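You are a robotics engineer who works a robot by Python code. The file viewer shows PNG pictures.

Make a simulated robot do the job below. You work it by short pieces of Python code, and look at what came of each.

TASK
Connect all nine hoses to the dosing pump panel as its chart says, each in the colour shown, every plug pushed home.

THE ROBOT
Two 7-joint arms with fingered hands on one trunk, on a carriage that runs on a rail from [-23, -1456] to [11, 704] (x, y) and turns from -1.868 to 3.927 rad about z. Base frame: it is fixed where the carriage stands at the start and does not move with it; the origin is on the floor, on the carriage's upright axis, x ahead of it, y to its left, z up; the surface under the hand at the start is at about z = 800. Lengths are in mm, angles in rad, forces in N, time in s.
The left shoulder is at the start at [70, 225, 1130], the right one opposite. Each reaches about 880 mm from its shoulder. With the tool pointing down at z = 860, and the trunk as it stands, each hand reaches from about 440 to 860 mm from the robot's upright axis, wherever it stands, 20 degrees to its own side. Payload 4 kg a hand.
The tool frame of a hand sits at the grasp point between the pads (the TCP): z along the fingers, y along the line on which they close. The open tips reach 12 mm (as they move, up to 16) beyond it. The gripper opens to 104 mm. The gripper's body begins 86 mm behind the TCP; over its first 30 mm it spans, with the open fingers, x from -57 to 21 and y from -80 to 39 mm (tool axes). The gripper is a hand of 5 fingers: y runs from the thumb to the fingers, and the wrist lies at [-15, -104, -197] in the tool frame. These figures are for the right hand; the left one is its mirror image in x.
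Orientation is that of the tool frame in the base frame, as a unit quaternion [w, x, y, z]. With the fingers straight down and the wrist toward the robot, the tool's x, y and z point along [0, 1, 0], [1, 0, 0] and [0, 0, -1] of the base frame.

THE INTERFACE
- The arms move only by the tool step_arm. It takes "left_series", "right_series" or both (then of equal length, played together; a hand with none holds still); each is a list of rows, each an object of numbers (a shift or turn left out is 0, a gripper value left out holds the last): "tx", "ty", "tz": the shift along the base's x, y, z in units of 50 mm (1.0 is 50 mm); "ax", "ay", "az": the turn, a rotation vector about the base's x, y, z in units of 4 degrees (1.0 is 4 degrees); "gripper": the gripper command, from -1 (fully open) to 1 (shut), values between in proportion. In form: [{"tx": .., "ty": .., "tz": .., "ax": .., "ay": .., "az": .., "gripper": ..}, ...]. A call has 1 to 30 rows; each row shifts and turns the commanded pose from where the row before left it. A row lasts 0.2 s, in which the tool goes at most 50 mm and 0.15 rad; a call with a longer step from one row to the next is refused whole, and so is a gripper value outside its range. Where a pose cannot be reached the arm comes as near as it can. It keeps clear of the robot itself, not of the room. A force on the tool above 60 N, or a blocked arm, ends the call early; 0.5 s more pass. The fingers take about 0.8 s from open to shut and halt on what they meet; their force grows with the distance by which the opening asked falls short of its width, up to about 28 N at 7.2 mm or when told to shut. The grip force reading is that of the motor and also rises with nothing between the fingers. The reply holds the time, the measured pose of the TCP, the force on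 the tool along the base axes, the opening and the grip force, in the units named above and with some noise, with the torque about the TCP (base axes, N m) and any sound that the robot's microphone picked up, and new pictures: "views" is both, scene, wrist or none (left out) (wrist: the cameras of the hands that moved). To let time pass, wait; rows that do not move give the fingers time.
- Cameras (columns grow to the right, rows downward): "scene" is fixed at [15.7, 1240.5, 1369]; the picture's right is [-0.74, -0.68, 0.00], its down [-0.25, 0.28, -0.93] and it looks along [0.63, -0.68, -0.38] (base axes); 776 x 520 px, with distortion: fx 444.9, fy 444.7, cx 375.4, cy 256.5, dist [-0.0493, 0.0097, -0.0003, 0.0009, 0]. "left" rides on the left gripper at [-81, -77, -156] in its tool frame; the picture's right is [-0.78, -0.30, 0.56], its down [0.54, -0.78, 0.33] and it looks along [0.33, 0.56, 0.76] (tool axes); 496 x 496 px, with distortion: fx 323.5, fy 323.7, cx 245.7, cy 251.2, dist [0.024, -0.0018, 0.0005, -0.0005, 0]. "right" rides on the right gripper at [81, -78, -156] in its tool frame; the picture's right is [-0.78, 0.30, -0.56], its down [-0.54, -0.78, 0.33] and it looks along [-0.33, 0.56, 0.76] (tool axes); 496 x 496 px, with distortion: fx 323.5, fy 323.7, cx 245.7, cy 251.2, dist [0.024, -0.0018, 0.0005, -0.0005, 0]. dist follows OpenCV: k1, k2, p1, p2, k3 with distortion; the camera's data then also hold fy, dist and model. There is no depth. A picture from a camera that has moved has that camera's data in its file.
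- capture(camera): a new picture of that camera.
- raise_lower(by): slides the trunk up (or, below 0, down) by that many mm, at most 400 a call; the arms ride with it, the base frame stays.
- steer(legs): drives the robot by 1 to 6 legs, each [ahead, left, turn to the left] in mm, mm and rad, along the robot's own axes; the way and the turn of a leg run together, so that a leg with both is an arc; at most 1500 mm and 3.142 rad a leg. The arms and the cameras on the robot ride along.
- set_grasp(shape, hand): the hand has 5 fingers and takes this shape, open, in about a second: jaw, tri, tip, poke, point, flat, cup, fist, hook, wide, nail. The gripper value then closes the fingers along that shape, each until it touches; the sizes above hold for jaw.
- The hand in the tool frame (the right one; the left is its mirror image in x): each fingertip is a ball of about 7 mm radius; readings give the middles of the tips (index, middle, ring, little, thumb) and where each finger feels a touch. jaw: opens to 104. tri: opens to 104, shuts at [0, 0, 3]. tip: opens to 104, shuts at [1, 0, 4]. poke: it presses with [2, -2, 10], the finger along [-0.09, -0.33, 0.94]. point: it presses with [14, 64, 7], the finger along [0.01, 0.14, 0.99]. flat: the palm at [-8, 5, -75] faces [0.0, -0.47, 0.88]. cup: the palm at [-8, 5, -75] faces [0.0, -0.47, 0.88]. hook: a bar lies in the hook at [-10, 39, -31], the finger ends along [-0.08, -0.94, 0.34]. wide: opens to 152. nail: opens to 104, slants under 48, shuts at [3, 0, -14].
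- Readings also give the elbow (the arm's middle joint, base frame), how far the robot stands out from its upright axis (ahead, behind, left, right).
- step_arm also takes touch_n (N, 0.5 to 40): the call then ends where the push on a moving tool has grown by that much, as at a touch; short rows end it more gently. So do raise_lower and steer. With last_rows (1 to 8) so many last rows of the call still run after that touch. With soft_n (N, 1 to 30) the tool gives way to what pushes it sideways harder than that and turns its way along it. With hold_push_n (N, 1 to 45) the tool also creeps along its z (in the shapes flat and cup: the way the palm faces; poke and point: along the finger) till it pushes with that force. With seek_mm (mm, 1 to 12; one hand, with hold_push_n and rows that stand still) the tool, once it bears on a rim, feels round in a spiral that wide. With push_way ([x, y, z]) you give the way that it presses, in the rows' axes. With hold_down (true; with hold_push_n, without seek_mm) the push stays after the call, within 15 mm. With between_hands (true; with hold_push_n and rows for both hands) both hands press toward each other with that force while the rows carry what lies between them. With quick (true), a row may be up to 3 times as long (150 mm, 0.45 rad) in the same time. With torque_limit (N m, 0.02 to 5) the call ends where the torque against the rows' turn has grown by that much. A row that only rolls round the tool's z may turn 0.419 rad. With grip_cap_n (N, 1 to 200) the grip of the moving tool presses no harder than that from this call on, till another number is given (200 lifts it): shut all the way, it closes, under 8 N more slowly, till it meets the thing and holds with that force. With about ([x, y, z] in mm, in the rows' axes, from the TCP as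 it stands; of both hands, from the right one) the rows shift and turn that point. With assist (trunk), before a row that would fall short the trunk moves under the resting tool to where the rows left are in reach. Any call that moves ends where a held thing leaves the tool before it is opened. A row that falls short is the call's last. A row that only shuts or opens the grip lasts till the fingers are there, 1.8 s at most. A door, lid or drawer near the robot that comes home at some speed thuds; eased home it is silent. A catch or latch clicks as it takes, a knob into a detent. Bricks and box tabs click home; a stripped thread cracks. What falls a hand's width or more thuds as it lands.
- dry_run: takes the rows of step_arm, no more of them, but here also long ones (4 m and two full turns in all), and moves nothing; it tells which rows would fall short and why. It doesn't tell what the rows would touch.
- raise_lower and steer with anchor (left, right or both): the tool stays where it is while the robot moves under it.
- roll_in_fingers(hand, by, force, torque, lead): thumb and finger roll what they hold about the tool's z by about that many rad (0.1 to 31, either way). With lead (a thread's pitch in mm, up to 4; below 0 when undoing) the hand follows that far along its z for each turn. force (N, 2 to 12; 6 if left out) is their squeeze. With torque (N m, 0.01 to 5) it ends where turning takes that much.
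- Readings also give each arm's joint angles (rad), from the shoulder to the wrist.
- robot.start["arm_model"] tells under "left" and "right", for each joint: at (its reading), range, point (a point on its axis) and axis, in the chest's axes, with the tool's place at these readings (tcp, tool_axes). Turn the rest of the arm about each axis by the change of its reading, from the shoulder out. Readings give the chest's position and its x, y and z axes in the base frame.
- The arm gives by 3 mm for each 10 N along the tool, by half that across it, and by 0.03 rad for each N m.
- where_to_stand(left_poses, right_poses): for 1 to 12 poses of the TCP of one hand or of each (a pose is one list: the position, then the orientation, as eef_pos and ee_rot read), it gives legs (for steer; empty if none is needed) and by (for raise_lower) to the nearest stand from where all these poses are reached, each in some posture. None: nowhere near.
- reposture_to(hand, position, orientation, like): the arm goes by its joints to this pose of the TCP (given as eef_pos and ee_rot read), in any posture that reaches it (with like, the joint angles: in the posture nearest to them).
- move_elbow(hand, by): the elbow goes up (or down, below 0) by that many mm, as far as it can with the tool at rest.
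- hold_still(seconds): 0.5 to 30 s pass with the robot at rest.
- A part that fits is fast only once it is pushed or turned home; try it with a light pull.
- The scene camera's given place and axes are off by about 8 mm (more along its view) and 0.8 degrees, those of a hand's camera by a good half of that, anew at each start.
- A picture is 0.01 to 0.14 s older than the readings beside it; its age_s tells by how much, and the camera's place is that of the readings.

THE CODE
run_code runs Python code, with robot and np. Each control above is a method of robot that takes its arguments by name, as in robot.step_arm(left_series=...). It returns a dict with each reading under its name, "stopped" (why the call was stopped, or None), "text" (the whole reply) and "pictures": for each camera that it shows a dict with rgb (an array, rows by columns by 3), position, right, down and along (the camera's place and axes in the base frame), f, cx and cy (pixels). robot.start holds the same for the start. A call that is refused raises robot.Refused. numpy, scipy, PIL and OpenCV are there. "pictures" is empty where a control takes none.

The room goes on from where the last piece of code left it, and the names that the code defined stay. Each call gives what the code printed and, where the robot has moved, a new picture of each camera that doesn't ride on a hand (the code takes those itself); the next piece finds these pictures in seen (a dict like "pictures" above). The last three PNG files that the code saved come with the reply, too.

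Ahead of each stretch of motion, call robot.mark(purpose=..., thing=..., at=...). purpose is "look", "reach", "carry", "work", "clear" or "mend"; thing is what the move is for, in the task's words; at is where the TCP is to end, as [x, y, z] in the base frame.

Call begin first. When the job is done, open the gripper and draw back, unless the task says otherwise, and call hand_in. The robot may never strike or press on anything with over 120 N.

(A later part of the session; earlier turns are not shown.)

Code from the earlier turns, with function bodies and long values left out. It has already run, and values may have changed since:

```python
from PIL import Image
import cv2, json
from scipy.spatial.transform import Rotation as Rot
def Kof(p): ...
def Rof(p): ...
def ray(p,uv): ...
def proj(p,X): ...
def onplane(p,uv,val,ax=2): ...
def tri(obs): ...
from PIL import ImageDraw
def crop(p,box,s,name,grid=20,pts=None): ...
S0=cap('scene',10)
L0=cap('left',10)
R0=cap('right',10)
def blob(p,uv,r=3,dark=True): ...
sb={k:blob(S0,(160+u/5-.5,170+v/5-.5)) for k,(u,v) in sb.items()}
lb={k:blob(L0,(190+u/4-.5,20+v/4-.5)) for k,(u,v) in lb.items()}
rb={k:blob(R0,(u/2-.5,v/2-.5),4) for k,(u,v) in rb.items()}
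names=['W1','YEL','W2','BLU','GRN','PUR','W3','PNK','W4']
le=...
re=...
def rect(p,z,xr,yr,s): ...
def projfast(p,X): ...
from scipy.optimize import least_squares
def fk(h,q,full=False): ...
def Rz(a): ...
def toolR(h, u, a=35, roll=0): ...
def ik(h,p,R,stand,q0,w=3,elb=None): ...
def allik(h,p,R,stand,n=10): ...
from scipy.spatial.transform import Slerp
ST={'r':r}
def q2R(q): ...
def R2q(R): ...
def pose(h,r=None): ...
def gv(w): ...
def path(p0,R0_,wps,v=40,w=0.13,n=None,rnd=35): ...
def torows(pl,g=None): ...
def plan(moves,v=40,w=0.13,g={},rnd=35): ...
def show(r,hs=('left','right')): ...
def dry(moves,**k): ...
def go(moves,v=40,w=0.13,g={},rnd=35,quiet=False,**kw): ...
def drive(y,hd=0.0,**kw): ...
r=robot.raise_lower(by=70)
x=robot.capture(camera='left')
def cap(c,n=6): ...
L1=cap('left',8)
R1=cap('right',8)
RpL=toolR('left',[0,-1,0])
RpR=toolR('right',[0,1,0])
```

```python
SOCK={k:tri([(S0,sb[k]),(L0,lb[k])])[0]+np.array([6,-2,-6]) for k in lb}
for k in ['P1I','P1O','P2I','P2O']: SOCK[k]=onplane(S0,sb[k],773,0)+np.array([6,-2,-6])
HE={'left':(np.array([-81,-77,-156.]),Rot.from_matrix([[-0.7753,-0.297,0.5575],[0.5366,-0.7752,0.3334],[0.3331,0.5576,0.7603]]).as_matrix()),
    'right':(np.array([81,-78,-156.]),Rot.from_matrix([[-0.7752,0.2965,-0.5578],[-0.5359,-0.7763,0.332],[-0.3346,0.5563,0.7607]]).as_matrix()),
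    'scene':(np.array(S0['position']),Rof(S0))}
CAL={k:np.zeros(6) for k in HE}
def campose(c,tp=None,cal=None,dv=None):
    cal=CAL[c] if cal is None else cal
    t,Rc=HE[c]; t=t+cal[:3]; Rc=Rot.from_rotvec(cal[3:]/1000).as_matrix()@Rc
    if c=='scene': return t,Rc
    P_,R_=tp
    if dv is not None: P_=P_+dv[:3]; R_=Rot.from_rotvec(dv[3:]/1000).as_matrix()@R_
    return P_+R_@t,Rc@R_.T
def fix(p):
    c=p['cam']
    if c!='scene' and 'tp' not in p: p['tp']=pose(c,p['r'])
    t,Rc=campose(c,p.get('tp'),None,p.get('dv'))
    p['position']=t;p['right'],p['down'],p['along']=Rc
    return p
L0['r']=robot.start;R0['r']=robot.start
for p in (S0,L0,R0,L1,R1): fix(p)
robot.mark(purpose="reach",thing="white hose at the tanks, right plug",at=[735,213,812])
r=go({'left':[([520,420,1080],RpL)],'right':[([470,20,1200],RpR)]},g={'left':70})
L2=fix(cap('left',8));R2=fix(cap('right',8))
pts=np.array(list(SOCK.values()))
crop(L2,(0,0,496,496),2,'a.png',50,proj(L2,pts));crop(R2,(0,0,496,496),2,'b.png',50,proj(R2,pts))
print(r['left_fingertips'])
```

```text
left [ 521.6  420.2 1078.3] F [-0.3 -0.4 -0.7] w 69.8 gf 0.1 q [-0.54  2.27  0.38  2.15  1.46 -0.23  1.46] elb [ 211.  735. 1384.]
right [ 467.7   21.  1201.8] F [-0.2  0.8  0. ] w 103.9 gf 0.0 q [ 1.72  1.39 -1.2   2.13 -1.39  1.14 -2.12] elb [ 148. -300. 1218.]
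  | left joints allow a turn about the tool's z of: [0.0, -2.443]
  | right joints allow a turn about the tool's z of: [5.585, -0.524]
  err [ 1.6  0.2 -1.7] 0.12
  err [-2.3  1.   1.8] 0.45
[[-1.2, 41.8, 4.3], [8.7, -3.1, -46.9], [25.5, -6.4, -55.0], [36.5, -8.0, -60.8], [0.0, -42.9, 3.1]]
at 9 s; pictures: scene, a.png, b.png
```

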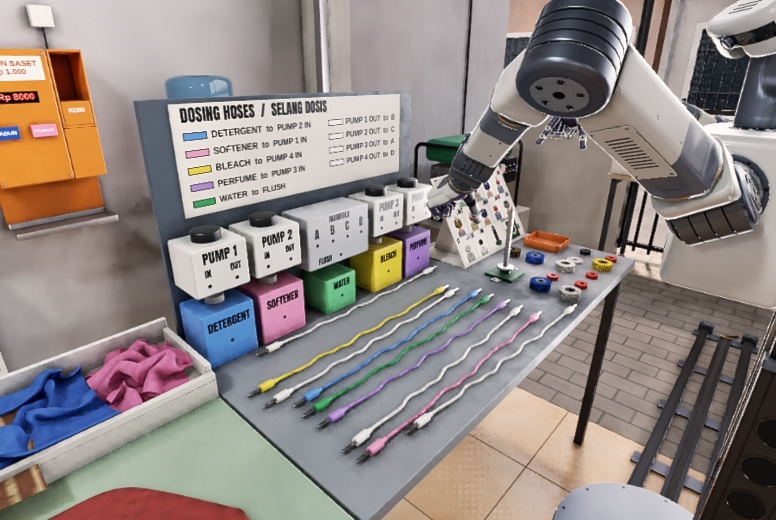

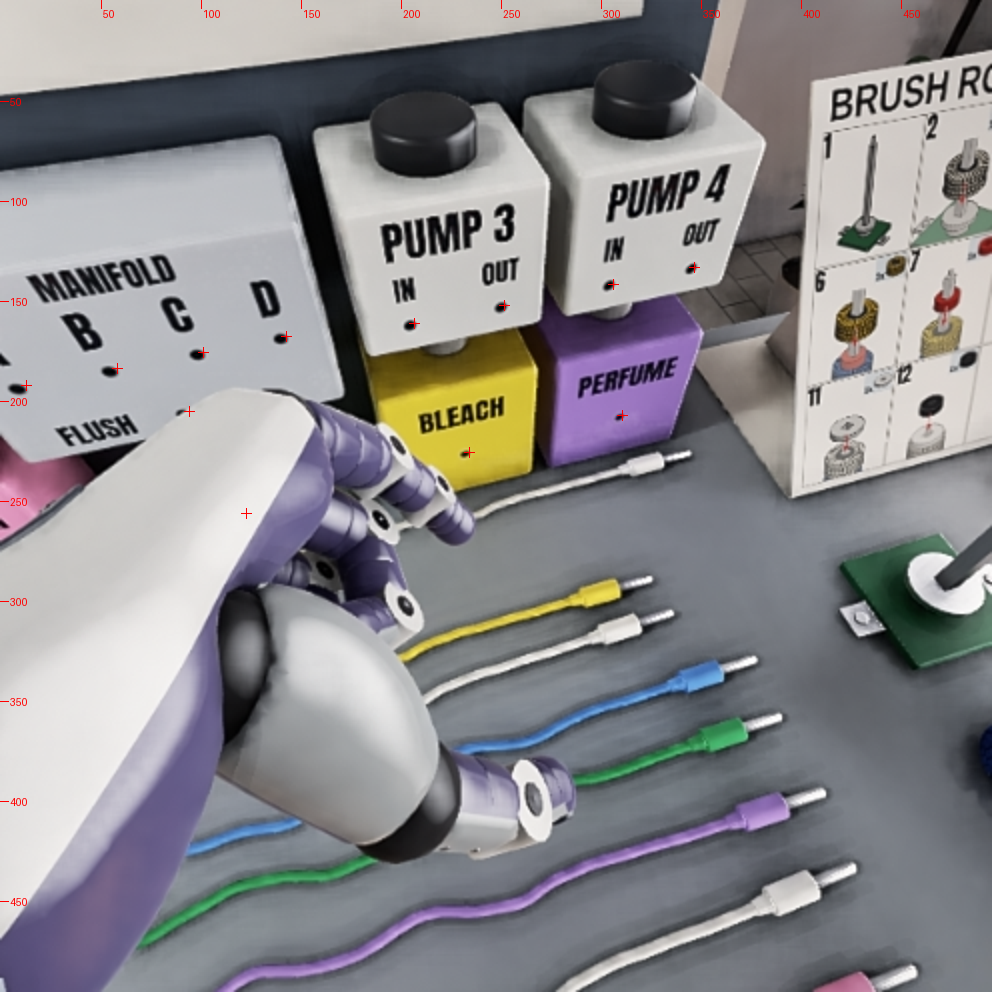

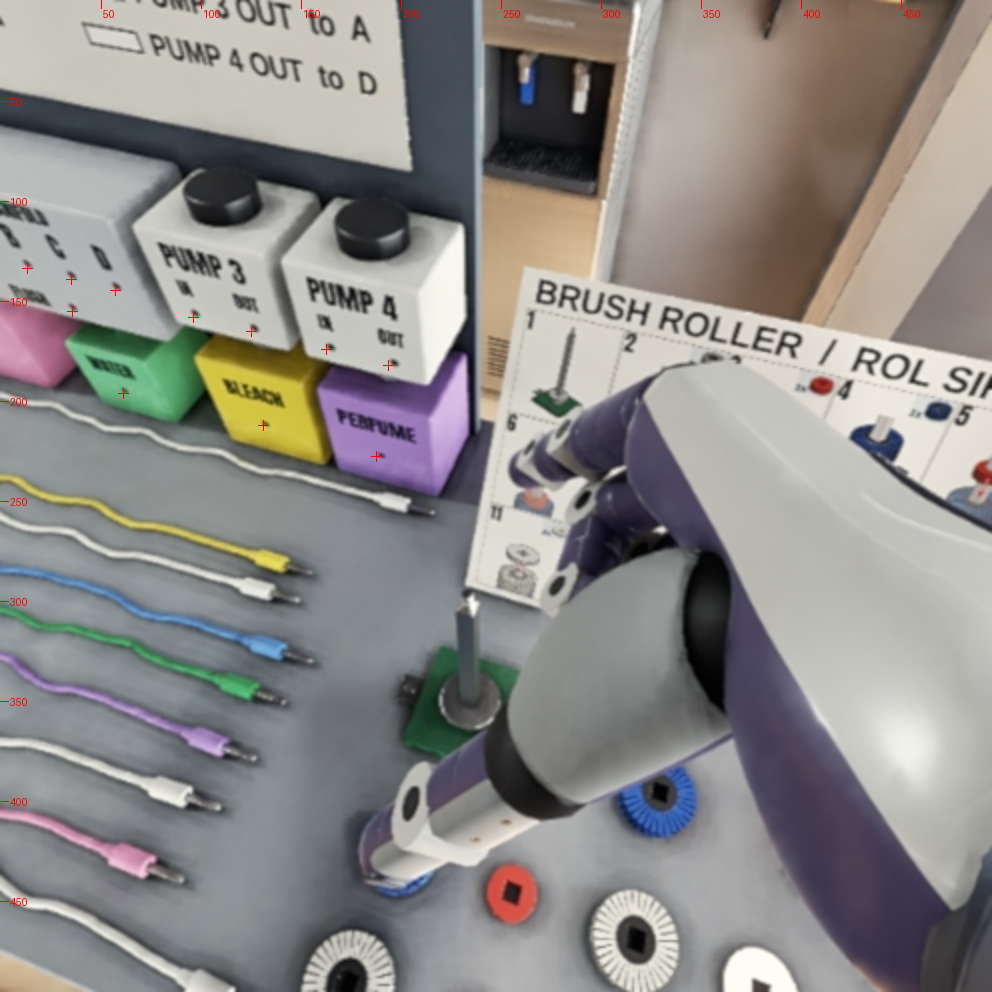

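```python
def hole(p,X,srch=7,rad=3.6):
    s=4;n=int((srch+8)*s); g=np.arange(-n,n+1)/s
    Y,Z=np.meshgrid(X[1]-g,X[2]-g); Pn=np.stack([np.full_like(Y,X[0]),Y,Z],-1).reshape(-1,3)
    uv=projfast(p,Pn).reshape(Y.shape+(2,)).astype(np.float32); H,W=p['rgb'].shape[:2]
    c=uv[n,n]
    if not(3<c[0]<W-4 and 3<c[1]<H-4) or (X-p['position'])@p['along']<20: return None
    G=cv2.remap(p['f32'].max(2).astype(np.float32),uv[...,0],uv[...,1],cv2.INTER_CUBIC,borderMode=cv2.BORDER_REPLICATE)
    rr=np.hypot(*np.meshgrid(np.arange(-8*s,8*s+1)/s,np.arange(-8*s,8*s+1)/s))
    k1=(rr<rad).astype(np.float32);k1/=k1.sum();k2=((rr>rad+1.5)&(rr<8)).astype(np.float32);k2/=k2.sum()
    a=cv2.filter2D(G,-1,k1);b=cv2.filter2D(G,-1,k2);sc=(b-a)/b
    m=np.hypot(Y-X[1],Z-X[2])<srch; sc2=np.where(m,sc,-1); i,j=np.unravel_index(sc2.argmax(),sc.shape)
    w=np.clip(sc-0.6*sc[i,j],0,None)*(np.hypot(Y-Y[i,j],Z-Z[i,j])<4)
    if w.sum()<=0: return None
    Xn=np.array([X[0],(w*Y).sum()/w.sum(),(w*Z).sum()/w.sum()])
    sd=np.sqrt(max(cv2.filter2D(G*G,-1,k2)[i,j]-b[i,j]**2,0))/b[i,j]
    return Xn,projfast(p,Xn[None])[0],sc[i,j],sd
VIEWS=[]
def addview(p,keys=None,srch=7,minsc=0.1,maxsd=0.13,verbose=True):
    ob={}
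    for k in keys or SOCK:
        h=hole(p,SOCK[k],srch)
        if h and h[2]>minsc and h[3]<maxsd and h[2]>2.2*h[3] and np.linalg.norm(h[0]-SOCK[k])<srch-0.5: ob[k]=h[1]
    if verbose: print(p['cam'],{k:(onplane(p,v,SOCK[k][0],0)-SOCK[k])[1:].round(1).tolist() for k,v in ob.items()})
    p['ob']=ob
    if ob and not any(p is v for v in VIEWS): VIEWS.append(p)
    return ob
S0['ob']=dict(sb);L0['ob']=dict(lb);R0['ob']=dict(rb);VIEWS+= [S0,L0,R0]
addview(L1,srch=14);addview(R1,srch=14);addview(L2,srch=10);addview(R2,srch=10)
TIPOBS=[]  # (view, X known in base or tool, uv, sigma)
KEYS=list(SOCK)
PL={'x':772.,'k':0.014}
EXTRA=[]
def bundle(verbose=True):
    hv=[v for v in VIEWS if v['cam']!='scene']
    x0=np.r_[CAL['scene'],CAL['left'],CAL['right'],PL['x'],PL['k']*100,np.array([SOCK[k] for k in KEYS]).ravel(),np.concatenate([v.get('dv',np.zeros(6)) for v in hv])]
    idx={k:i for i,k in enumerate(KEYS)}
    def un(x): return {'scene':x[:6],'left':x[6:12],'right':x[12:18]},x[18],x[19]/100,x[20:74].reshape(18,3),x[74:].reshape(-1,6)
    def f(x,det=False):
        cal,px,pk,X,dv=un(x);res=[];j=0;D=[]
        for v in VIEWS:
            c=v['cam']
            if c=='scene': t,Rc=campose(c,None,cal[c])
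            else: t,Rc=campose(c,v['tp'],cal[c],dv[j]); res.append(dv[j]/np.array([.4,.4,.4,1.3,1.3,1.3])); j+=1
            ks=list(v['ob']);Xc=(X[[idx[k] for k in ks]]-t)@Rc.T
            if 'nrm' not in v or len(v['nrm'])!=len(ks): v['nrm']=cv2.undistortPoints(np.array([v['ob'][k] for k in ks],float).reshape(-1,1,2),Kof(v),np.array(v['dist'])).reshape(-1,2)
            e=(Xc[:,:2]/Xc[:,2:]-v['nrm'])*v['f']; sg=np.hypot(0.15,0.15*v['f']/Xc[:,2:])
            en=e/sg; en=en/np.sqrt(np.maximum(1,np.abs(en)/2)); res.append(en.ravel()); D.append((c,len(ks),np.sqrt((e**2).mean()).round(2),ks[np.abs(e).sum(1).argmax()],np.abs(e).max().round(2)))
        for c,Xt,uvn,sg in TIPOBS:
            t,Rc=campose(c,(np.zeros(3),np.eye(3)),cal[c]);Xc=Rc@(Xt-t); e=(Xc[:2]/Xc[2]-uvn)*330; res.append(e/sg); D.append(('tip',c,e.round(1)))
        res.append(cal['scene']/np.array([8,8,8,10,10,10]));res+= [cal[h]/np.array([3.5,3.5,3.5,6,6,6]) for h in ('left','right')]
        res.append((X[:,0]-px-pk*(X[:,1]-546))/0.3)
        for g in (['P1I','P1O','P2I','P2O','P3I','P3O','P4I','P4O'],['A','B','C','D'],['DET','SOF','BLE','PER']):
            z=X[[idx[k] for k in g],2]; res.append((z-z.mean())/0.2)
        for fn in EXTRA: res.append(np.atleast_1d(fn(cal,{k:X[idx[k]] for k in KEYS})))
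        return D if det else np.concatenate(res)
    s=least_squares(f,x0,method='lm'); cal,px,pk,X,dv=un(s.x)
    for k in cal: CAL[k]=cal[k].copy()
    PL['x']=px;PL['k']=pk
    for k in KEYS: SOCK[k]=X[idx[k]].copy()
    for v,d in zip(hv,dv): v['dv']=d.copy()
    for v in VIEWS: fix(v)
    sd=np.sqrt(np.diag(np.linalg.inv(s.jac.T@s.jac)))
    if verbose:
        print('cost',2*s.cost,len(s.fun)-len(s.x),CAL,PL,'sd cal',sd[:18],'sd sock',sd[20:23]);print(f(s.x,True))
        print({k:v.round(1).tolist() for k,v in SOCK.items()})
bundle()
for v in VIEWS: v.pop('nrm',None); addview(v,srch=5)
bundle()
```

```text
left {'A': [6.4, 6.2], 'B': [6.5, 6.7], 'C': [6.4, 7.0], 'D': [6.5, 6.9], 'FL': [6.6, 7.4], 'P3I': [6.5, 7.5], 'P3O': [6.6, 7.3], 'DET': [6.1, 7.7], 'SOF': [6.3, 7.6], 'WAT': [6.7, 8.5], 'BLE': [7.2, 8.3], 'P1I': [5.9, 7.6], 'P1O': [6.6, 6.9], 'P2I': [7.4, 6.3], 'P2O': [7.8, 5.6]}
right {'C': [0.2, 5.5], 'D': [0.7, 4.6], 'FL': [-0.1, 6.2], 'P3I': [0.4, 4.2], 'P3O': [-0.1, 3.1], 'P4I': [-0.4, 3.2], 'P4O': [-1.3, 1.8], 'WAT': [-0.4, 6.9], 'BLE': [0.3, 3.4], 'PER': [-1.3, 1.8]}
left {'A': [5.3, -1.3], 'B': [4.6, -1.1], 'C': [4.0, -0.9], 'D': [3.8, -1.0], 'FL': [5.5, 1.0], 'P3I': [3.2, -0.6], 'P3O': [2.7, -0.9], 'P4I': [2.9, -0.5], 'P4O': [2.6, -0.7], 'BLE': [3.4, -1.1], 'PER': [2.7, -0.7]}
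right {'B': [-3.8, 6.0], 'C': [-3.9, 5.6], 'D': [-3.5, 5.3], 'FL': [-4.4, 5.8], 'P3I': [-3.7, 5.1], 'P3O': [-4.3, 4.6], 'P4I': [-5.1, 4.5], 'P4O': [-5.7, 4.2], 'WAT': [-5.1, 6.2], 'BLE': [-4.4, 4.5], 'PER': [-6.1, 3.3]}
cost 49.79619172494399 142 {'left': array([-3.15,  0.09,  1.  , -1.72, -7.29, -2.7 ]), 'right': array([-4.54, -0.34,  0.3 , -1.13,  0.32,  4.53]), 'scene': array([ 0.86,  1.49, -4.57, -0.86,  0.71, -0.58])} {'x': np.float64(776.9294473718813), 'k': np.float64(0.01454125254718596)} sd cal [3.73 2.76 2.39 1.88 2.41 2.01 1.22 2.43 1.1  1.74 1.34 1.58 1.31 2.44 1.07 1.71 1.63 1.77] sd sock [2.59 1.31 1.07]
[('scene', 18, np.float64(0.05), 'A', np.float64(0.11)), ('left', 14, np.float64(0.05), 'WAT', np.float64(0.11)), ('right', 3, np.float64(0.05), 'PER', np.float64(0.09)), ('left', 15, np.float64(0.03), 'P3I', np.float64(0.08)), ('right', 10, np.float64(0.04), 'FL', np.float64(0.09)), ('left', 11, np.float64(0.39), 'FL', np.float64(1.63)), ('right', 11, np.float64(0.05), 'FL', np.float64(0.11))]
{'A': [777.9, 613.6, 996.0], 'B': [777.2, 565.6, 996.0], 'C': [776.5, 517.5, 996.0], 'D': [775.8, 469.5, 996.0], 'FL': [776.9, 541.6, 954.1], 'P3I': [774.7, 391.4, 987.0], 'P3O': [773.8, 331.5, 987.0], 'P4I': [772.6, 256.3, 987.0], 'P4O': [771.8, 196.3, 987.0], 'DET': [781.5, 857.1, 850.8], 'SOF': [779.4, 721.9, 850.8], 'WAT': [777.0, 541.6, 840.4], 'BLE': [774.2, 361.3, 850.8], 'PER': [772.3, 226.3, 850.8], 'P1I': [781.9, 887.2, 987.0], 'P1O': [781.0, 827.0, 987.0], 'P2I': [779.9, 751.6, 987.0], 'P2O': [779.1, 691.9, 987.0]}
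scene {'A': [0.2, 0.2], 'B': [-0.1, 0.0], 'C': [-0.2, -0.0], 'D': [-0.2, 0.1], 'FL': [-0.3, -0.2], 'P3I': [0.1, -0.0], 'P3O': [0.1, 0.1], 'P4I': [-0.6, -0.1], 'P4O': [0.1, 0.1], 'DET': [0.0, -0.1], 'SOF': [-0.2, 0.0], 'WAT': [-0.1, 0.0], 'BLE': [0.2, 0.1], 'PER': [0.1, 0.2], 'P1I': [-0.0, -0.1], 'P1O': [0.1, 0.1], 'P2I': [0.1, -0.0], 'P2O': [0.0, 0.1]}
left {'A': [-0.0, -0.0], 'B': [-0.0, 0.1], 'C': [0.1, 0.2], 'D': [-0.1, 0.2], 'FL': [0.0, -0.0], 'P3I': [-0.1, -0.0], 'P3O': [0.0, 0.0], 'P4I': [-0.0, -0.0], 'P4O': [-0.1, 0.0], 'DET': [-0.3, 0.3], 'SOF': [0.2, -0.1], 'WAT': [0.1, 0.2], 'BLE': [-0.0, -0.1], 'PER': [0.1, -0.0], 'P1I': [-0.3, 0.3], 'P1O': [-0.1, 0.4]}
right {'P4I': [-0.0, 0.1], 'P4O': [0.0, 0.0], 'PER': [-0.3, 0.3]}
left {'A': [0.0, -0.1], 'B': [0.1, 0.0], 'C': [-0.0, 0.0], 'D': [-0.1, -0.0], 'FL': [0.1, -0.1], 'P3I': [-0.1, 0.1], 'P3O': [-0.0, -0.0], 'DET': [-0.1, 0.3], 'SOF': [0.0, 0.1], 'WAT': [0.1, 0.3], 'BLE': [0.0, -0.1], 'P1I': [-0.0, -0.1], 'P1O': [-0.0, -0.1], 'P2I': [0.0, -0.0], 'P2O': [-0.1, -0.1]}
right {'C': [-0.1, 0.1], 'D': [0.1, 0.1], 'FL': [-0.1, -0.0], 'P3I': [0.1, 0.1], 'P3O': [-0.0, -0.0], 'P4I': [0.0, -0.0], 'P4O': [-0.0, -0.3], 'WAT': [-0.1, 0.2], 'BLE': [0.1, -0.2], 'PER': [-0.1, -0.2]}
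left {'A': [0.0, -0.1], 'B': [-0.0, -0.1], 'C': [0.0, -0.1], 'D': [-0.0, -0.1], 'FL': [1.3, 1.9], 'P3I': [-0.0, 0.0], 'P3O': [-0.1, -0.0], 'P4I': [0.0, 0.0], 'P4O': [-0.0, -0.1], 'BLE': [0.1, 0.1], 'PER': [0.1, 0.2]}
right {'B': [0.1, 0.1], 'C': [0.1, -0.1], 'D': [0.1, -0.0], 'FL': [0.0, -0.3], 'P3I': [0.2, -0.1], 'P3O': [0.0, -0.0], 'P4I': [0.1, -0.0], 'P4O': [-0.1, 0.1], 'WAT': [-0.3, 0.4], 'BLE': [-0.2, 0.1], 'PER': [-0.2, 0.1]}
cost 45.92834478511615 146 {'left': array([-3.19,  0.03,  0.97, -1.49, -7.35, -2.56]), 'right': array([-4.69, -0.33,  0.19, -0.94,  0.71,  4.54]), 'scene': array([ 1.03,  1.44, -4.39, -0.55,  0.59, -0.42])} {'x': np.float64(776.8118823884537), 'k': np.float64(0.01448591526824986)} sd cal [3.72 2.75 2.37 1.86 2.4  1.98 1.21 2.43 1.1  1.74 1.28 1.57 1.3  2.44 1.07 1.7  1.62 1.76] sd sock [2.59 1.3  1.06]
[('scene', 18, np.float64(0.04), 'FL', np.float64(0.1)), ('left', 16, np.float64(0.03), 'PER', np.float64(0.08)), ('right', 3, np.float64(0.03), 'PER', np.float64(0.04)), ('left', 15, np.float64(0.03), 'P3I', np.float64(0.06)), ('right', 10, np.float64(0.04), 'FL', np.float64(0.08)), ('left', 11, np.float64(0.39), 'FL', np.float64(1.62)), ('right', 11, np.float64(0.05), 'FL', np.float64(0.12))]
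{'A': [777.8, 613.7, 995.9], 'B': [777.0, 565.7, 995.9], 'C': [776.4, 517.5, 995.9], 'D': [775.7, 469.5, 996.0], 'FL': [776.8, 541.6, 954.0], 'P3I': [774.6, 391.4, 987.0], 'P3O': [773.7, 331.5, 986.9], 'P4I': [772.5, 256.3, 987.0], 'P4O': [771.7, 196.3, 986.9], 'DET': [781.4, 857.1, 850.7], 'SOF': [779.3, 722.0, 850.7], 'WAT': [776.8, 541.6, 840.4], 'BLE': [774.2, 361.4, 850.7], 'PER': [772.3, 226.2, 850.7], 'P1I': [781.7, 887.2, 986.9], 'P1O': [780.9, 827.1, 987.0], 'P2I': [779.8, 751.7, 986.9], 'P2O': [779.0, 691.9, 987.0]}
at 9 s; pictures: none, as the robot has not moved
```

```python
del L2['ob']['FL']; L2.pop('nrm',None)
def circ(p,X,r,n=24):
    d=X-p['position'];d/=np.linalg.norm(d);a=np.cross(d,[0,0,1.]);a/=np.linalg.norm(a);b=np.cross(d,a);t=np.linspace(0,2*np.pi,n,endpoint=False)
    return projfast(p,X+r*(np.cos(t)[:,None]*a+np.sin(t)[:,None]*b))
def crop(p,box,s,name=None,grid=20,pts=None,dots=None,gam=1):
    box=[int(b) for b in box]
    rgb=p['rgb'] if gam==1 else (255*(p['f32']/255)**gam).clip(0,255).astype(np.uint8)
    im=Image.fromarray(rgb).crop(box).resize((int((box[2]-box[0])*s),int((box[3]-box[1])*s)),Image.BICUBIC)
    d=ImageDraw.Draw(im)
    if grid:
        for x in range((box[0]//grid+1)*grid,box[2],grid):
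            X=(x-box[0]+.5)*s; d.line([X,0,X,8],fill=(255,0,0)); d.text((X+2,8),str(x),fill=(255,0,0))
        for y in range((box[1]//grid+1)*grid,box[3],grid):
            Y=(y-box[1]+.5)*s; d.line([0,Y,8,Y],fill=(255,0,0)); d.text((10,Y-5),str(y),fill=(255,0,0))
    if pts is not None:
        for u,v in np.array(pts).reshape(-1,2):
            X=(u-box[0]+.5)*s;Y=(v-box[1]+.5)*s
            d.line([X-5,Y,X+5,Y],fill=(255,0,0));d.line([X,Y-5,X,Y+5],fill=(255,0,0))
    if dots is not None:
        for u,v in np.array(dots).reshape(-1,2):
            X=(u-box[0]+.5)*s;Y=(v-box[1]+.5)*s; d.rectangle([X-1,Y-1,X,Y],fill=(255,0,0))
    if name: im.save(name)
    return im
def hcat(ims,name):
    im=Image.new('RGB',(sum(i.width for i in ims),max(i.height for i in ims)));x=0
    for i in ims: im.paste(i,(x,0));x+=i.width
    im.save(name)
def tipsb(p,h=None):
    h=h or p['cam']; P_,R_=pose(h,p['r']); return np.array(p['r'][h+'_fingertips'])@R_.T+P_
ims=[]
for p in (L2,L0,R2):
    T=tipsb(p)
    for i in (0,4):
        c=proj(p,T[i]); ims.append(crop(p,(c[0]-25,c[1]-25,c[0]+25,c[1]+25),5,None,10,c,circ(p,T[i],7)))
hcat(ims,'a.png')
crop(L2,(330,340,440,470),9,'b.png',10)
```

```text
at 9 s; pictures: a.png, b.png
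```

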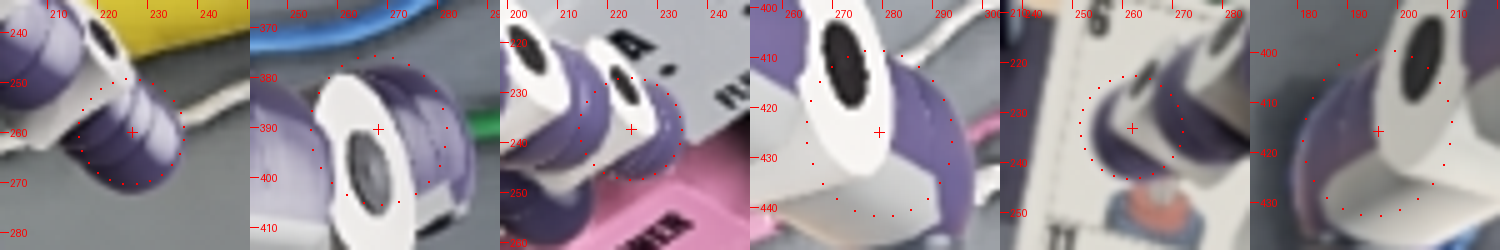

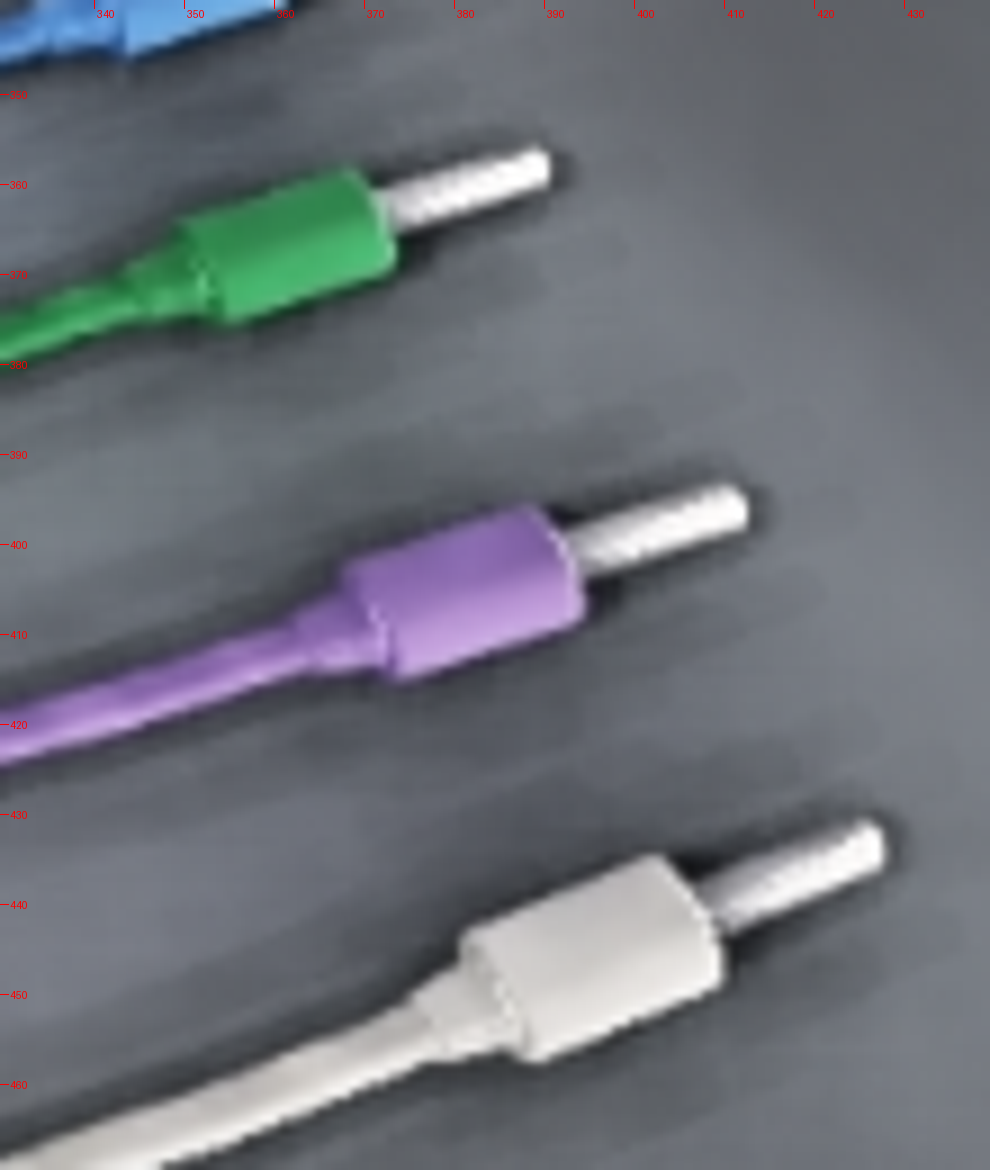

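```python
from scipy.ndimage import map_coordinates
DIM=np.array([8.7,30.,3.5,28.5]) # body r, body L, pin r, pin L
def sil(p,c,u,dim=None,parts='bpt'):
    rb,Lb,rp,Lp=DIM if dim is None else dim
    d=c-p['position'];n=np.cross(u,d);n/=np.linalg.norm(n);m=np.cross(n,u)  # m: radial dir away from the camera
    D=abs(d@m); A=[];N=[]
    def side(s0,s1,r,k):
        th=np.arcsin(min(r/D,.9))
        for sg in (1,-1):
            o=sg*n*np.cos(th)-m*np.sin(th)
            for s in np.linspace(s0,s1,k): A.append(c+s*u+r*o);N.append(o)
    if 'b' in parts or 'f' in parts:
        side(-Lb+2.5,-2.5,rb,8) if 'b' in parts else side(-7,-2,rb,3)
        # the outline at both ends
        for s,sg in ((0,1),(-Lb,-1)):
            if s<0 and 'b' not in parts: continue
            far=np.sign((c+s*u-p['position'])@u*sg)  # >0: end face hidden
            for ph in (-1.05,-0.85,0.85,1.05):
                o=(-far*m*np.cos(ph)+n*np.sin(ph)); A.append(c+s*u+(rb-.3)*o); N.append(sg*u+0.0*o)
    if 'p' in parts: side(9,Lp-4.5,rp,8)
    if 't' in parts:
        t=c+(Lp-rp)*u; dd=t-p['position'];dd/=np.linalg.norm(dd); f=np.cross(dd,n);f*=np.sign(f@u)
        for ph in (-.7,-.35,0,.35,.7):
            o=f*np.cos(ph)+n*np.sin(ph);A.append(t+rp*o);N.append(o)
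    A=np.array(A);N=np.array(N);uv=projfast(p,A);nn=projfast(p,A+.2*N)-uv;nn/=np.linalg.norm(nn,axis=1)[:,None]
    return uv,nn,A
def edges(p,uv,nn,R):
    t=np.arange(-R-.5,R+.51,.25); Q=uv[:,None]+t[None,:,None]*nn[:,None]
    if 'spl' not in p:
        from scipy.ndimage import spline_filter
        p['spl']=[spline_filter(p['f32'][...,k].astype(float)) for k in range(3)]
    V=np.stack([map_coordinates(p['spl'][k],[Q[...,1],Q[...,0]],order=3,prefilter=False,mode='nearest') for k in range(3)],-1)
    G=np.linalg.norm(V[:,4:]-V[:,:-4],axis=2); tt=t[2:-2]; Gw=G*np.exp(-.5*(tt/(R*.9))**2)
    pk=np.zeros_like(G,bool);pk[:,1:-1]=(G[:,1:-1]>=G[:,:-2])&(G[:,1:-1]>=G[:,2:])
    j=np.where(pk,Gw,-1).argmax(1);i=np.arange(len(uv));ok=pk[i,j];j=np.clip(j,1,len(tt)-2)
    a,b,c=G[i,j-1],G[i,j],G[i,j+1]; off=tt[j]+.25*np.clip(.5*(a-c)/(a-2*b+c-1e-9),-1,1)
    H,W=p['rgb'].shape[:2]; ok&=(uv[:,0]>2)&(uv[:,0]<W-3)&(uv[:,1]>2)&(uv[:,1]<H-3)
    return uv+off[:,None]*nn,np.clip(b/40,0,1)*ok*(b>10)
def udir(a,b): return np.array([np.cos(a)*np.cos(b),np.sin(a)*np.cos(b),np.sin(b)])
def fitplug(views,c,u,prior=None,Rs=(4,3,2,1.5,1.2),fitdim=False,parts=None,masks=None):
    u=np.array(u,float);u/=np.linalg.norm(u);x=np.r_[c,np.arctan2(u[1],u[0]),np.arcsin(u[2])]
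    if fitdim: x=np.r_[x,DIM]
    parts=parts or ['bpt']*len(views); x00=x.copy()
    def S(p,x,pa): return sil(p,x[:3],udir(x[3],x[4]),x[5:] if fitdim else None,pa)
    for R in Rs:
        T=[]
        for p,pa in zip(views,parts):
            uv,nn,A=S(p,x,pa); sc=p['f']/np.linalg.norm(x[:3]-p['position'])
            e,w=edges(p,uv,nn,float(np.clip(round(R*sc*4)/4,1.0,8)))
            if masks: w=w*masks(p,A,uv)
            T.append((e,nn,w,np.hypot(.3,.25*sc)))
        def f(x):
            r=[((S(p,x,pa)[0]-e)*nn).sum(1)*w/sg for p,pa,(e,nn,w,sg) in zip(views,parts,T)]
            r=np.concatenate(r); r=np.sign(r)*np.sqrt(np.log1p((r/1.5)**2))*1.5
            return np.r_[r*.5,(x-x00)[:3]/30,(x-x00)[3:5]/.5,prior(x[:3],udir(x[3],x[4])) if prior else []]
        s=least_squares(f,x,method='lm',x_scale=np.r_[1,1,1,.03,.03,np.ones(len(x)-5)],max_nfev=200);x=s.x
    rms=[np.sqrt(np.average((((S(p,x,pa)[0]-e)*nn).sum(1))**2,weights=w+1e-9)).round(2) for p,pa,(e,nn,w,sg) in zip(views,parts,T)]
    return x[:3],udir(x[3],x[4]),dict(rms=[float(a) for a in rms],n=[int((t[2]>.3).sum()) for t in T],dim=x[5:])
def showplug(views,c,u,name='a.png',half=42,size=380):
    ims=[]
    for p in views:
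        m=proj(p,c);sc=p['f']/np.linalg.norm(c-p['position']);hh=int(half*sc)+2
        ims.append(crop(p,(m[0]-hh,m[1]-hh,m[0]+hh,m[1]+hh),size/(2*hh),None,10 if hh<40 else 20,None,sil(p,c,u)[0]))
    if name: hcat(ims,name)
    return ims
PLUG={}
for k in names:
    a=[onplane(S0,(235+u/6-.5,325+v/6-.5),808.5) for u,v in le[k]]; b=[onplane(S0,(400+u/7-.5,255+v/7-.5),808.5) for u,v in re[k]]
    PLUG[k+'l']=(np.mean(a,0),np.array([0,1.,0]));PLUG[k+'r']=(np.mean(b,0),np.array([0,-1.,0]))
for k in ['YELr','BLUr','GRNr','PURr','W3r','W2r']:
    c,u,i=fitplug([S0,L2,R1,R2],*PLUG[k],fitdim=True,Rs=(6,4,3,2,1.5,1.2)); print(k,c,u,i)
showplug([S0,L2,R1,R2],c,u)
```

```text
YELr [642.75 279.58 808.49] [-0.02 -1.    0.01] {'rms': [0.27, 0.23, 0.13, 0.23], 'n': [42, 45, 45, 43], 'dim': array([ 7.7 , 28.49,  2.58, 29.4 ])}
BLUr [560.34 238.29 808.79] [-0.01 -1.    0.  ] {'rms': [0.25, 0.23, 0.16, 0.25], 'n': [41, 43, 45, 41], 'dim': array([ 7.53, 28.01,  2.81, 29.77])}
GRNr [519.79 244.43 809.48] [-0.01 -1.   -0.04] {'rms': [0.25, 0.28, 0.19, 0.29], 'n': [38, 42, 45, 36], 'dim': array([ 7.51, 27.27,  2.81, 30.63])}
PURr [470.84 243.95 808.64] [-0.03 -1.   -0.  ] {'rms': [0.25, 0.28, 0.17, 0.31], 'n': [41, 42, 45, 38], 'dim': array([ 7.56, 28.16,  2.93, 29.72])}
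W3r [428.63 251.59 808.39] [ 0.02 -1.   -0.  ] {'rms': [0.18, 0.4, 0.19, 0.32], 'n': [42, 42, 45, 40], 'dim': array([ 7.71, 28.37,  2.92, 29.74])}
W2r [610.95 277.56 808.67] [ 0.01 -1.    0.  ] {'rms': [0.19, 0.31, 0.14, 0.27], 'n': [45, 44, 45, 44], 'dim': array([ 7.78, 28.54,  2.67, 29.5 ])}
at 9 s; pictures: a.png
```

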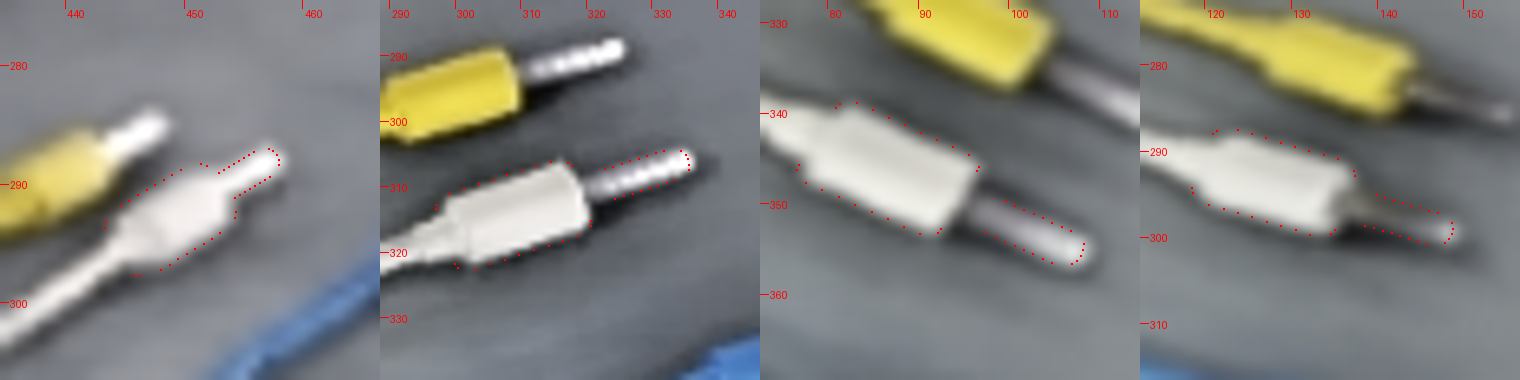

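```python
DIM=np.array([7.55,28.1,3.0,30.])
def flat(c,u): return [(c[2]-808.5)/1.0,u[2]/0.03]
for k in PLUG:
    vs=[S0,L1] if k.endswith('l') else {'W4r':[S0],'PNKr':[S0,R2],'W1r':[S0,L0,L2,R0,R1,R2]}.get(k,[S0,L2,R1,R2])
    c,u,i=fitplug(vs,*PLUG[k],prior=flat,Rs=(6,4,3,2,1.5,1.2)); PLUG[k]=(c,u); print(k,c,u,i['rms'],'gap',round(PL['x']+PL['k']*(c[1]-546)-c[0],1))
showplug([S0,L2,R0,R2],*PLUG['W1r'])
print(tri([(R2,(470/2-.5,598/2-.5)),(S0,(1025/2-.5,414/2-.5))]))
```

```text
W1l [752.19 792.66 808.82] [0.02 1.   0.02] [0.2, 0.31] gap 28.2
W1r [747.94 191.21 808.56] [-0.01 -1.   -0.  ] [0.26, 0.24, 0.3, 0.25, 0.28, 0.24] gap 23.7
YELl [650.01 881.29 808.86] [0.   1.   0.02] [0.27, 0.34] gap 131.7
YELr [642.84 279.93 808.45] [-0.02 -1.   -0.  ] [0.21, 0.33, 0.2, 0.33] gap 130.1
W2l [603.88 879.22 808.07] [ 0.03  1.   -0.  ] [0.22, 0.31] gap 177.8
W2r [611.02 277.89 808.69] [ 0.01 -1.   -0.  ] [0.19, 0.25, 0.19, 0.26] gap 161.9
BLUl [564.56 839.1  808.77] [-0.    1.    0.02] [0.31, 0.46] gap 216.5
BLUr [560.38 238.36 808.68] [-0.01 -1.   -0.  ] [0.21, 0.27, 0.2, 0.25] gap 212.0
GRNl [530.87 844.43 808.37] [0.02 1.   0.01] [0.28, 0.47] gap 250.3
GRNr [519.95 243.94 808.63] [-0.02 -1.   -0.01] [0.25, 0.27, 0.24, 0.26] gap 252.5
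PURl [489.83 844.55 809.47] [0.   1.   0.03] [0.25, 0.35] gap 291.3
PURr [470.86 244.08 808.61] [-0.03 -1.   -0.01] [0.25, 0.28, 0.19, 0.3] gap 301.6
W3l [420.41 852.6  807.9 ] [ 0.02  1.   -0.01] [0.3, 0.18] gap 360.8
W3r [428.66 251.8  808.45] [ 0.02 -1.   -0.  ] [0.22, 0.37, 0.25, 0.38] gap 343.9
PNKl [387.96 852.19 808.93] [-0.02  1.    0.03] [0.33, 0.3] gap 393.3
PNKr [377.98 250.68 809.07] [-0.01 -1.   -0.01] [0.2, 0.23] gap 394.6
W4l [368.96 752.06 809.14] [0.04 1.   0.04] [0.32, 0.25] gap 410.8
W4r [326.29 149.76 808.5 ] [-0.06 -1.   -0.02] [0.2] gap 444.8
(array([ 564.14,   57.2 , 1015.81]), array([1.18, 1.18]))
at 9 s; pictures: a.png
```

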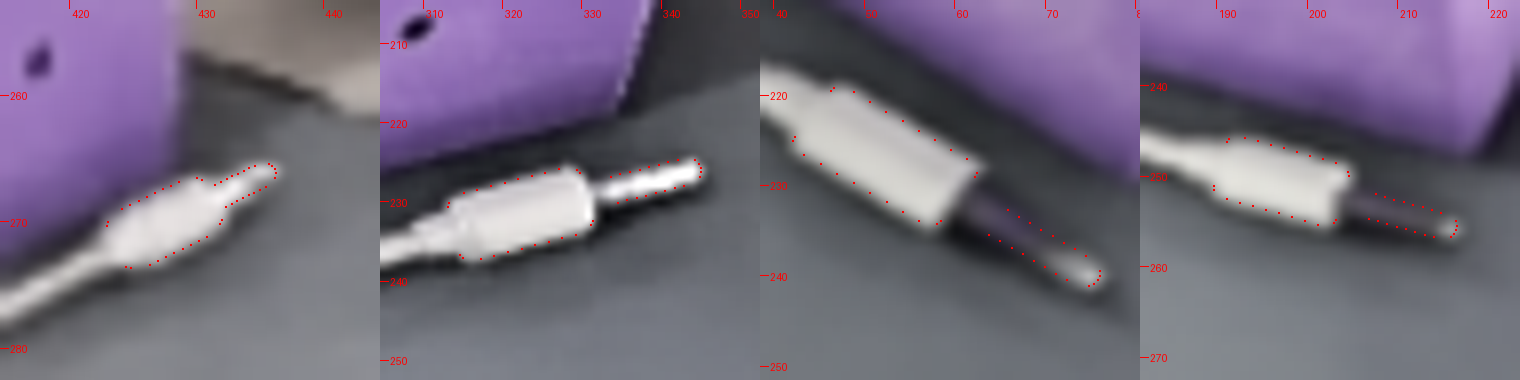

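```python
PIN=np.array([0,0,4.])
def wallx(y): return PL['x']+PL['k']*(y-546)
NW=np.array([1,-PL['k'],0]);NW/=np.linalg.norm(NW)
c,u=PLUG['W1r']; Rg=toolR('left',[-0.0145,-1,0])
pin=c-18*u; pin[0]=wallx(pin[1])-10.5-41.8; pin[2]=808.3
Pg=pin-Rg@PIN; print(Pg)
wps=[(Pg+[-45,0,75],Rg),(Pg+[-6,0,30],Rg)]
dry({'left':wps})
r=go({'left':wps})
L3=fix(cap('left',6));S3=fix(cap('scene',6));R3=fix(cap('right',6))
addview(L3,srch=5)
print(tipsb(L3))
hcat([crop(L3,(0,0,496,496),1.6,None,50,proj(L3,pts),sil(L3,c,u)[0]),crop(R3,(40,130,240,330),4,None,20,proj(R3,tipsb(R3,'left')))],'a.png')
```

```text
[719.67 211.5  811.58]
12 rows: left hand would fall short: row 6, 7, 8, 9, 10, 11, 12 (row 6: joint 1, 2 at its end (1 is at the shoulder); short by 23.0 mm and 0.0 rad; another posture of the arm reaches the last pose; with assist the robot looks for a place from which the rows are in reach)
left fingertips at the last pose, as now bent (base frame): [[754.0, 208.0, 841.0], [710.0, 246.0, 877.0], [706.0, 264.0, 875.0], [705.0, 277.0, 873.0], [669.0, 211.0, 842.0]]
left [604.4 308.1 974.8] F [-0.1  0.7 -0.7] w 69.8 gf 0.0 q [-1.16  2.56  0.79  1.83  0.72 -0.33  2.19] elb [ 349.  654. 1304.]
  | left hand out of reach, approached as far as the arm can: row 6 (row 6: joint 1, 2 at its end (1 is at the shoulder); short by 23.0 mm and 0.0 rad)
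  | left joints allow a turn about the tool's z of: [0.175, 0.0]
  err [-109.27   96.6   133.22] 0.63
left {'P3I': [1.4, -0.8], 'P3O': [1.2, -0.7], 'P4I': [1.1, -0.7], 'P4O': [0.9, -0.6], 'PER': [1.0, -1.1]}
[[ 646.18  304.49  971.83]
 [ 601.54  342.11 1008.27]
 [ 598.31  360.53 1005.29]
 [ 596.75  372.88 1003.75]
 [ 561.49  306.49  972.4 ]]
at 11 s; pictures: scene, a.png
```

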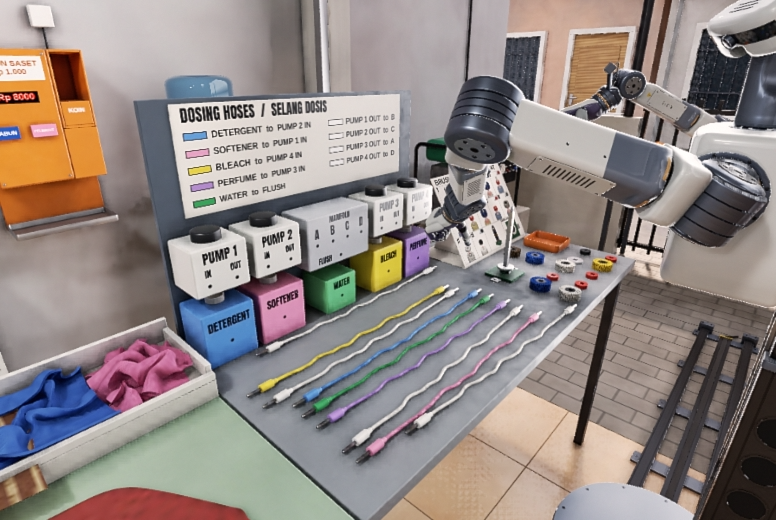

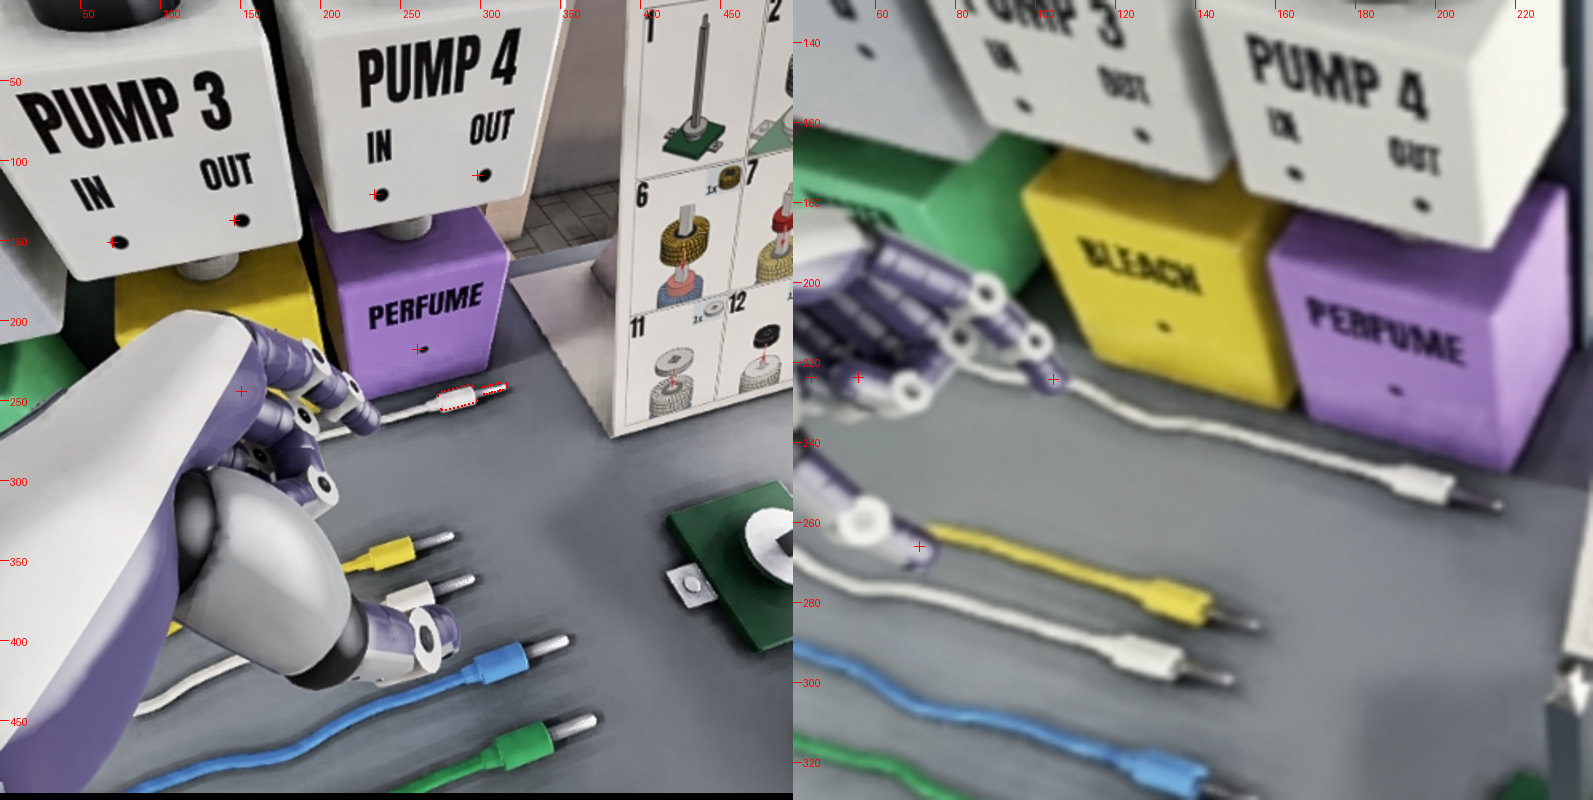

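```python
def stand_now():
    r=ST['r']; return (r['chest position'][1],r['robot x, y, heading'][2],r['chest position'][2])
def jpath(h,q0,q1,st=None,n=11):
    by,hd,cz=st or stand_now();C=Rz(hd);c=np.array([5,by,cz])
    for t in np.linspace(0,1,n):
        P_,R_,pt=fk(h,q0+(q1-q0)*t,True); print('  tcp',(C@P_+c).round(),'wr',(C@pt[5]+c).round(),'elb',(C@pt[3]+c).round())
q0=np.array(ST['r']['left_joint angles']); print(stand_now())
for tgt in ([600,290,985],[520,380,1040]):
    for qi in ([1.0,0.4,-1.2,1.5,1.0,-0.55,0.9],):
        q1,e,m,_=ik('left',tgt,Rg,stand_now(),np.array(qi)); print(tgt,q1,e,m); jpath('left',q0,q1)
```

```text
(256.6, -0.0, 1200.1)
[600, 290, 985] [ 1.07  0.67 -1.1   1.84  0.89 -1.    1.3 ] 0.00041778444726291056 0.6731459799635728
  tcp [605. 310. 975.] wr [ 501.  435. 1128.] elb [ 349.  655. 1304.]
  tcp [ 653.  464. 1023.] wr [ 505.  539. 1173.] elb [ 288.  710. 1336.]
  tcp [ 654.  603. 1060.] wr [ 482.  632. 1201.] elb [ 221.  755. 1341.]
  tcp [ 625.  709. 1068.] wr [ 448.  704. 1205.] elb [ 160.  790. 1318.]
  tcp [ 591.  768. 1044.] wr [ 417.  748. 1182.] elb [ 115.  812. 1271.]
  tcp [572. 775. 998.] wr [ 403.  760. 1144.] elb [  95.  821. 1211.]
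  tcp [574. 730. 952.] wr [ 411.  738. 1105.] elb [ 103.  817. 1148.]
  tcp [593. 643. 925.] wr [ 437.  685. 1079.] elb [ 138.  799. 1095.]
  tcp [613. 529. 925.] wr [ 470.  608. 1077.] elb [ 193.  769. 1061.]
  tcp [618. 405. 950.] wr [ 494.  516. 1099.] elb [ 258.  728. 1053.]
  tcp [600. 290. 985.] wr [ 497.  417. 1138.] elb [ 323.  678. 1073.]
[520, 380, 1040] [ 1.12  1.05 -1.06  2.17  1.1  -0.99  1.31] 0.002032354897092275 0.34169835178846375
  tcp [605. 310. 975.] wr [ 501.  435. 1128.] elb [ 349.  655. 1304.]
  tcp [ 639.  438. 1020.] wr [ 499.  519. 1174.] elb [ 294.  700. 1343.]
  tcp [ 639.  552. 1060.] wr [ 477.  594. 1208.] elb [ 233.  738. 1358.]
  tcp [ 616.  641. 1080.] wr [ 445.  654. 1224.] elb [ 174.  771. 1350.]
  tcp [ 585.  694. 1078.] wr [ 413.  694. 1221.] elb [ 126.  796. 1321.]
  tcp [ 560.  709. 1057.] wr [ 391.  711. 1204.] elb [  96.  813. 1277.]
  tcp [ 549.  685. 1032.] wr [ 384.  704. 1182.] elb [  89.  821. 1227.]
  tcp [ 548.  629. 1015.] wr [ 390.  676. 1166.] elb [ 104.  820. 1179.]
  tcp [ 549.  550. 1012.] wr [ 403.  630. 1161.] elb [ 139.  811. 1143.]
  tcp [ 542.  463. 1023.] wr [ 415.  572. 1172.] elb [ 189.  794. 1124.]
  tcp [ 520.  380. 1040.] wr [ 417.  507. 1193.] elb [ 244.  769. 1129.]
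at 11 s; pictures: none, as the robot has not moved
```

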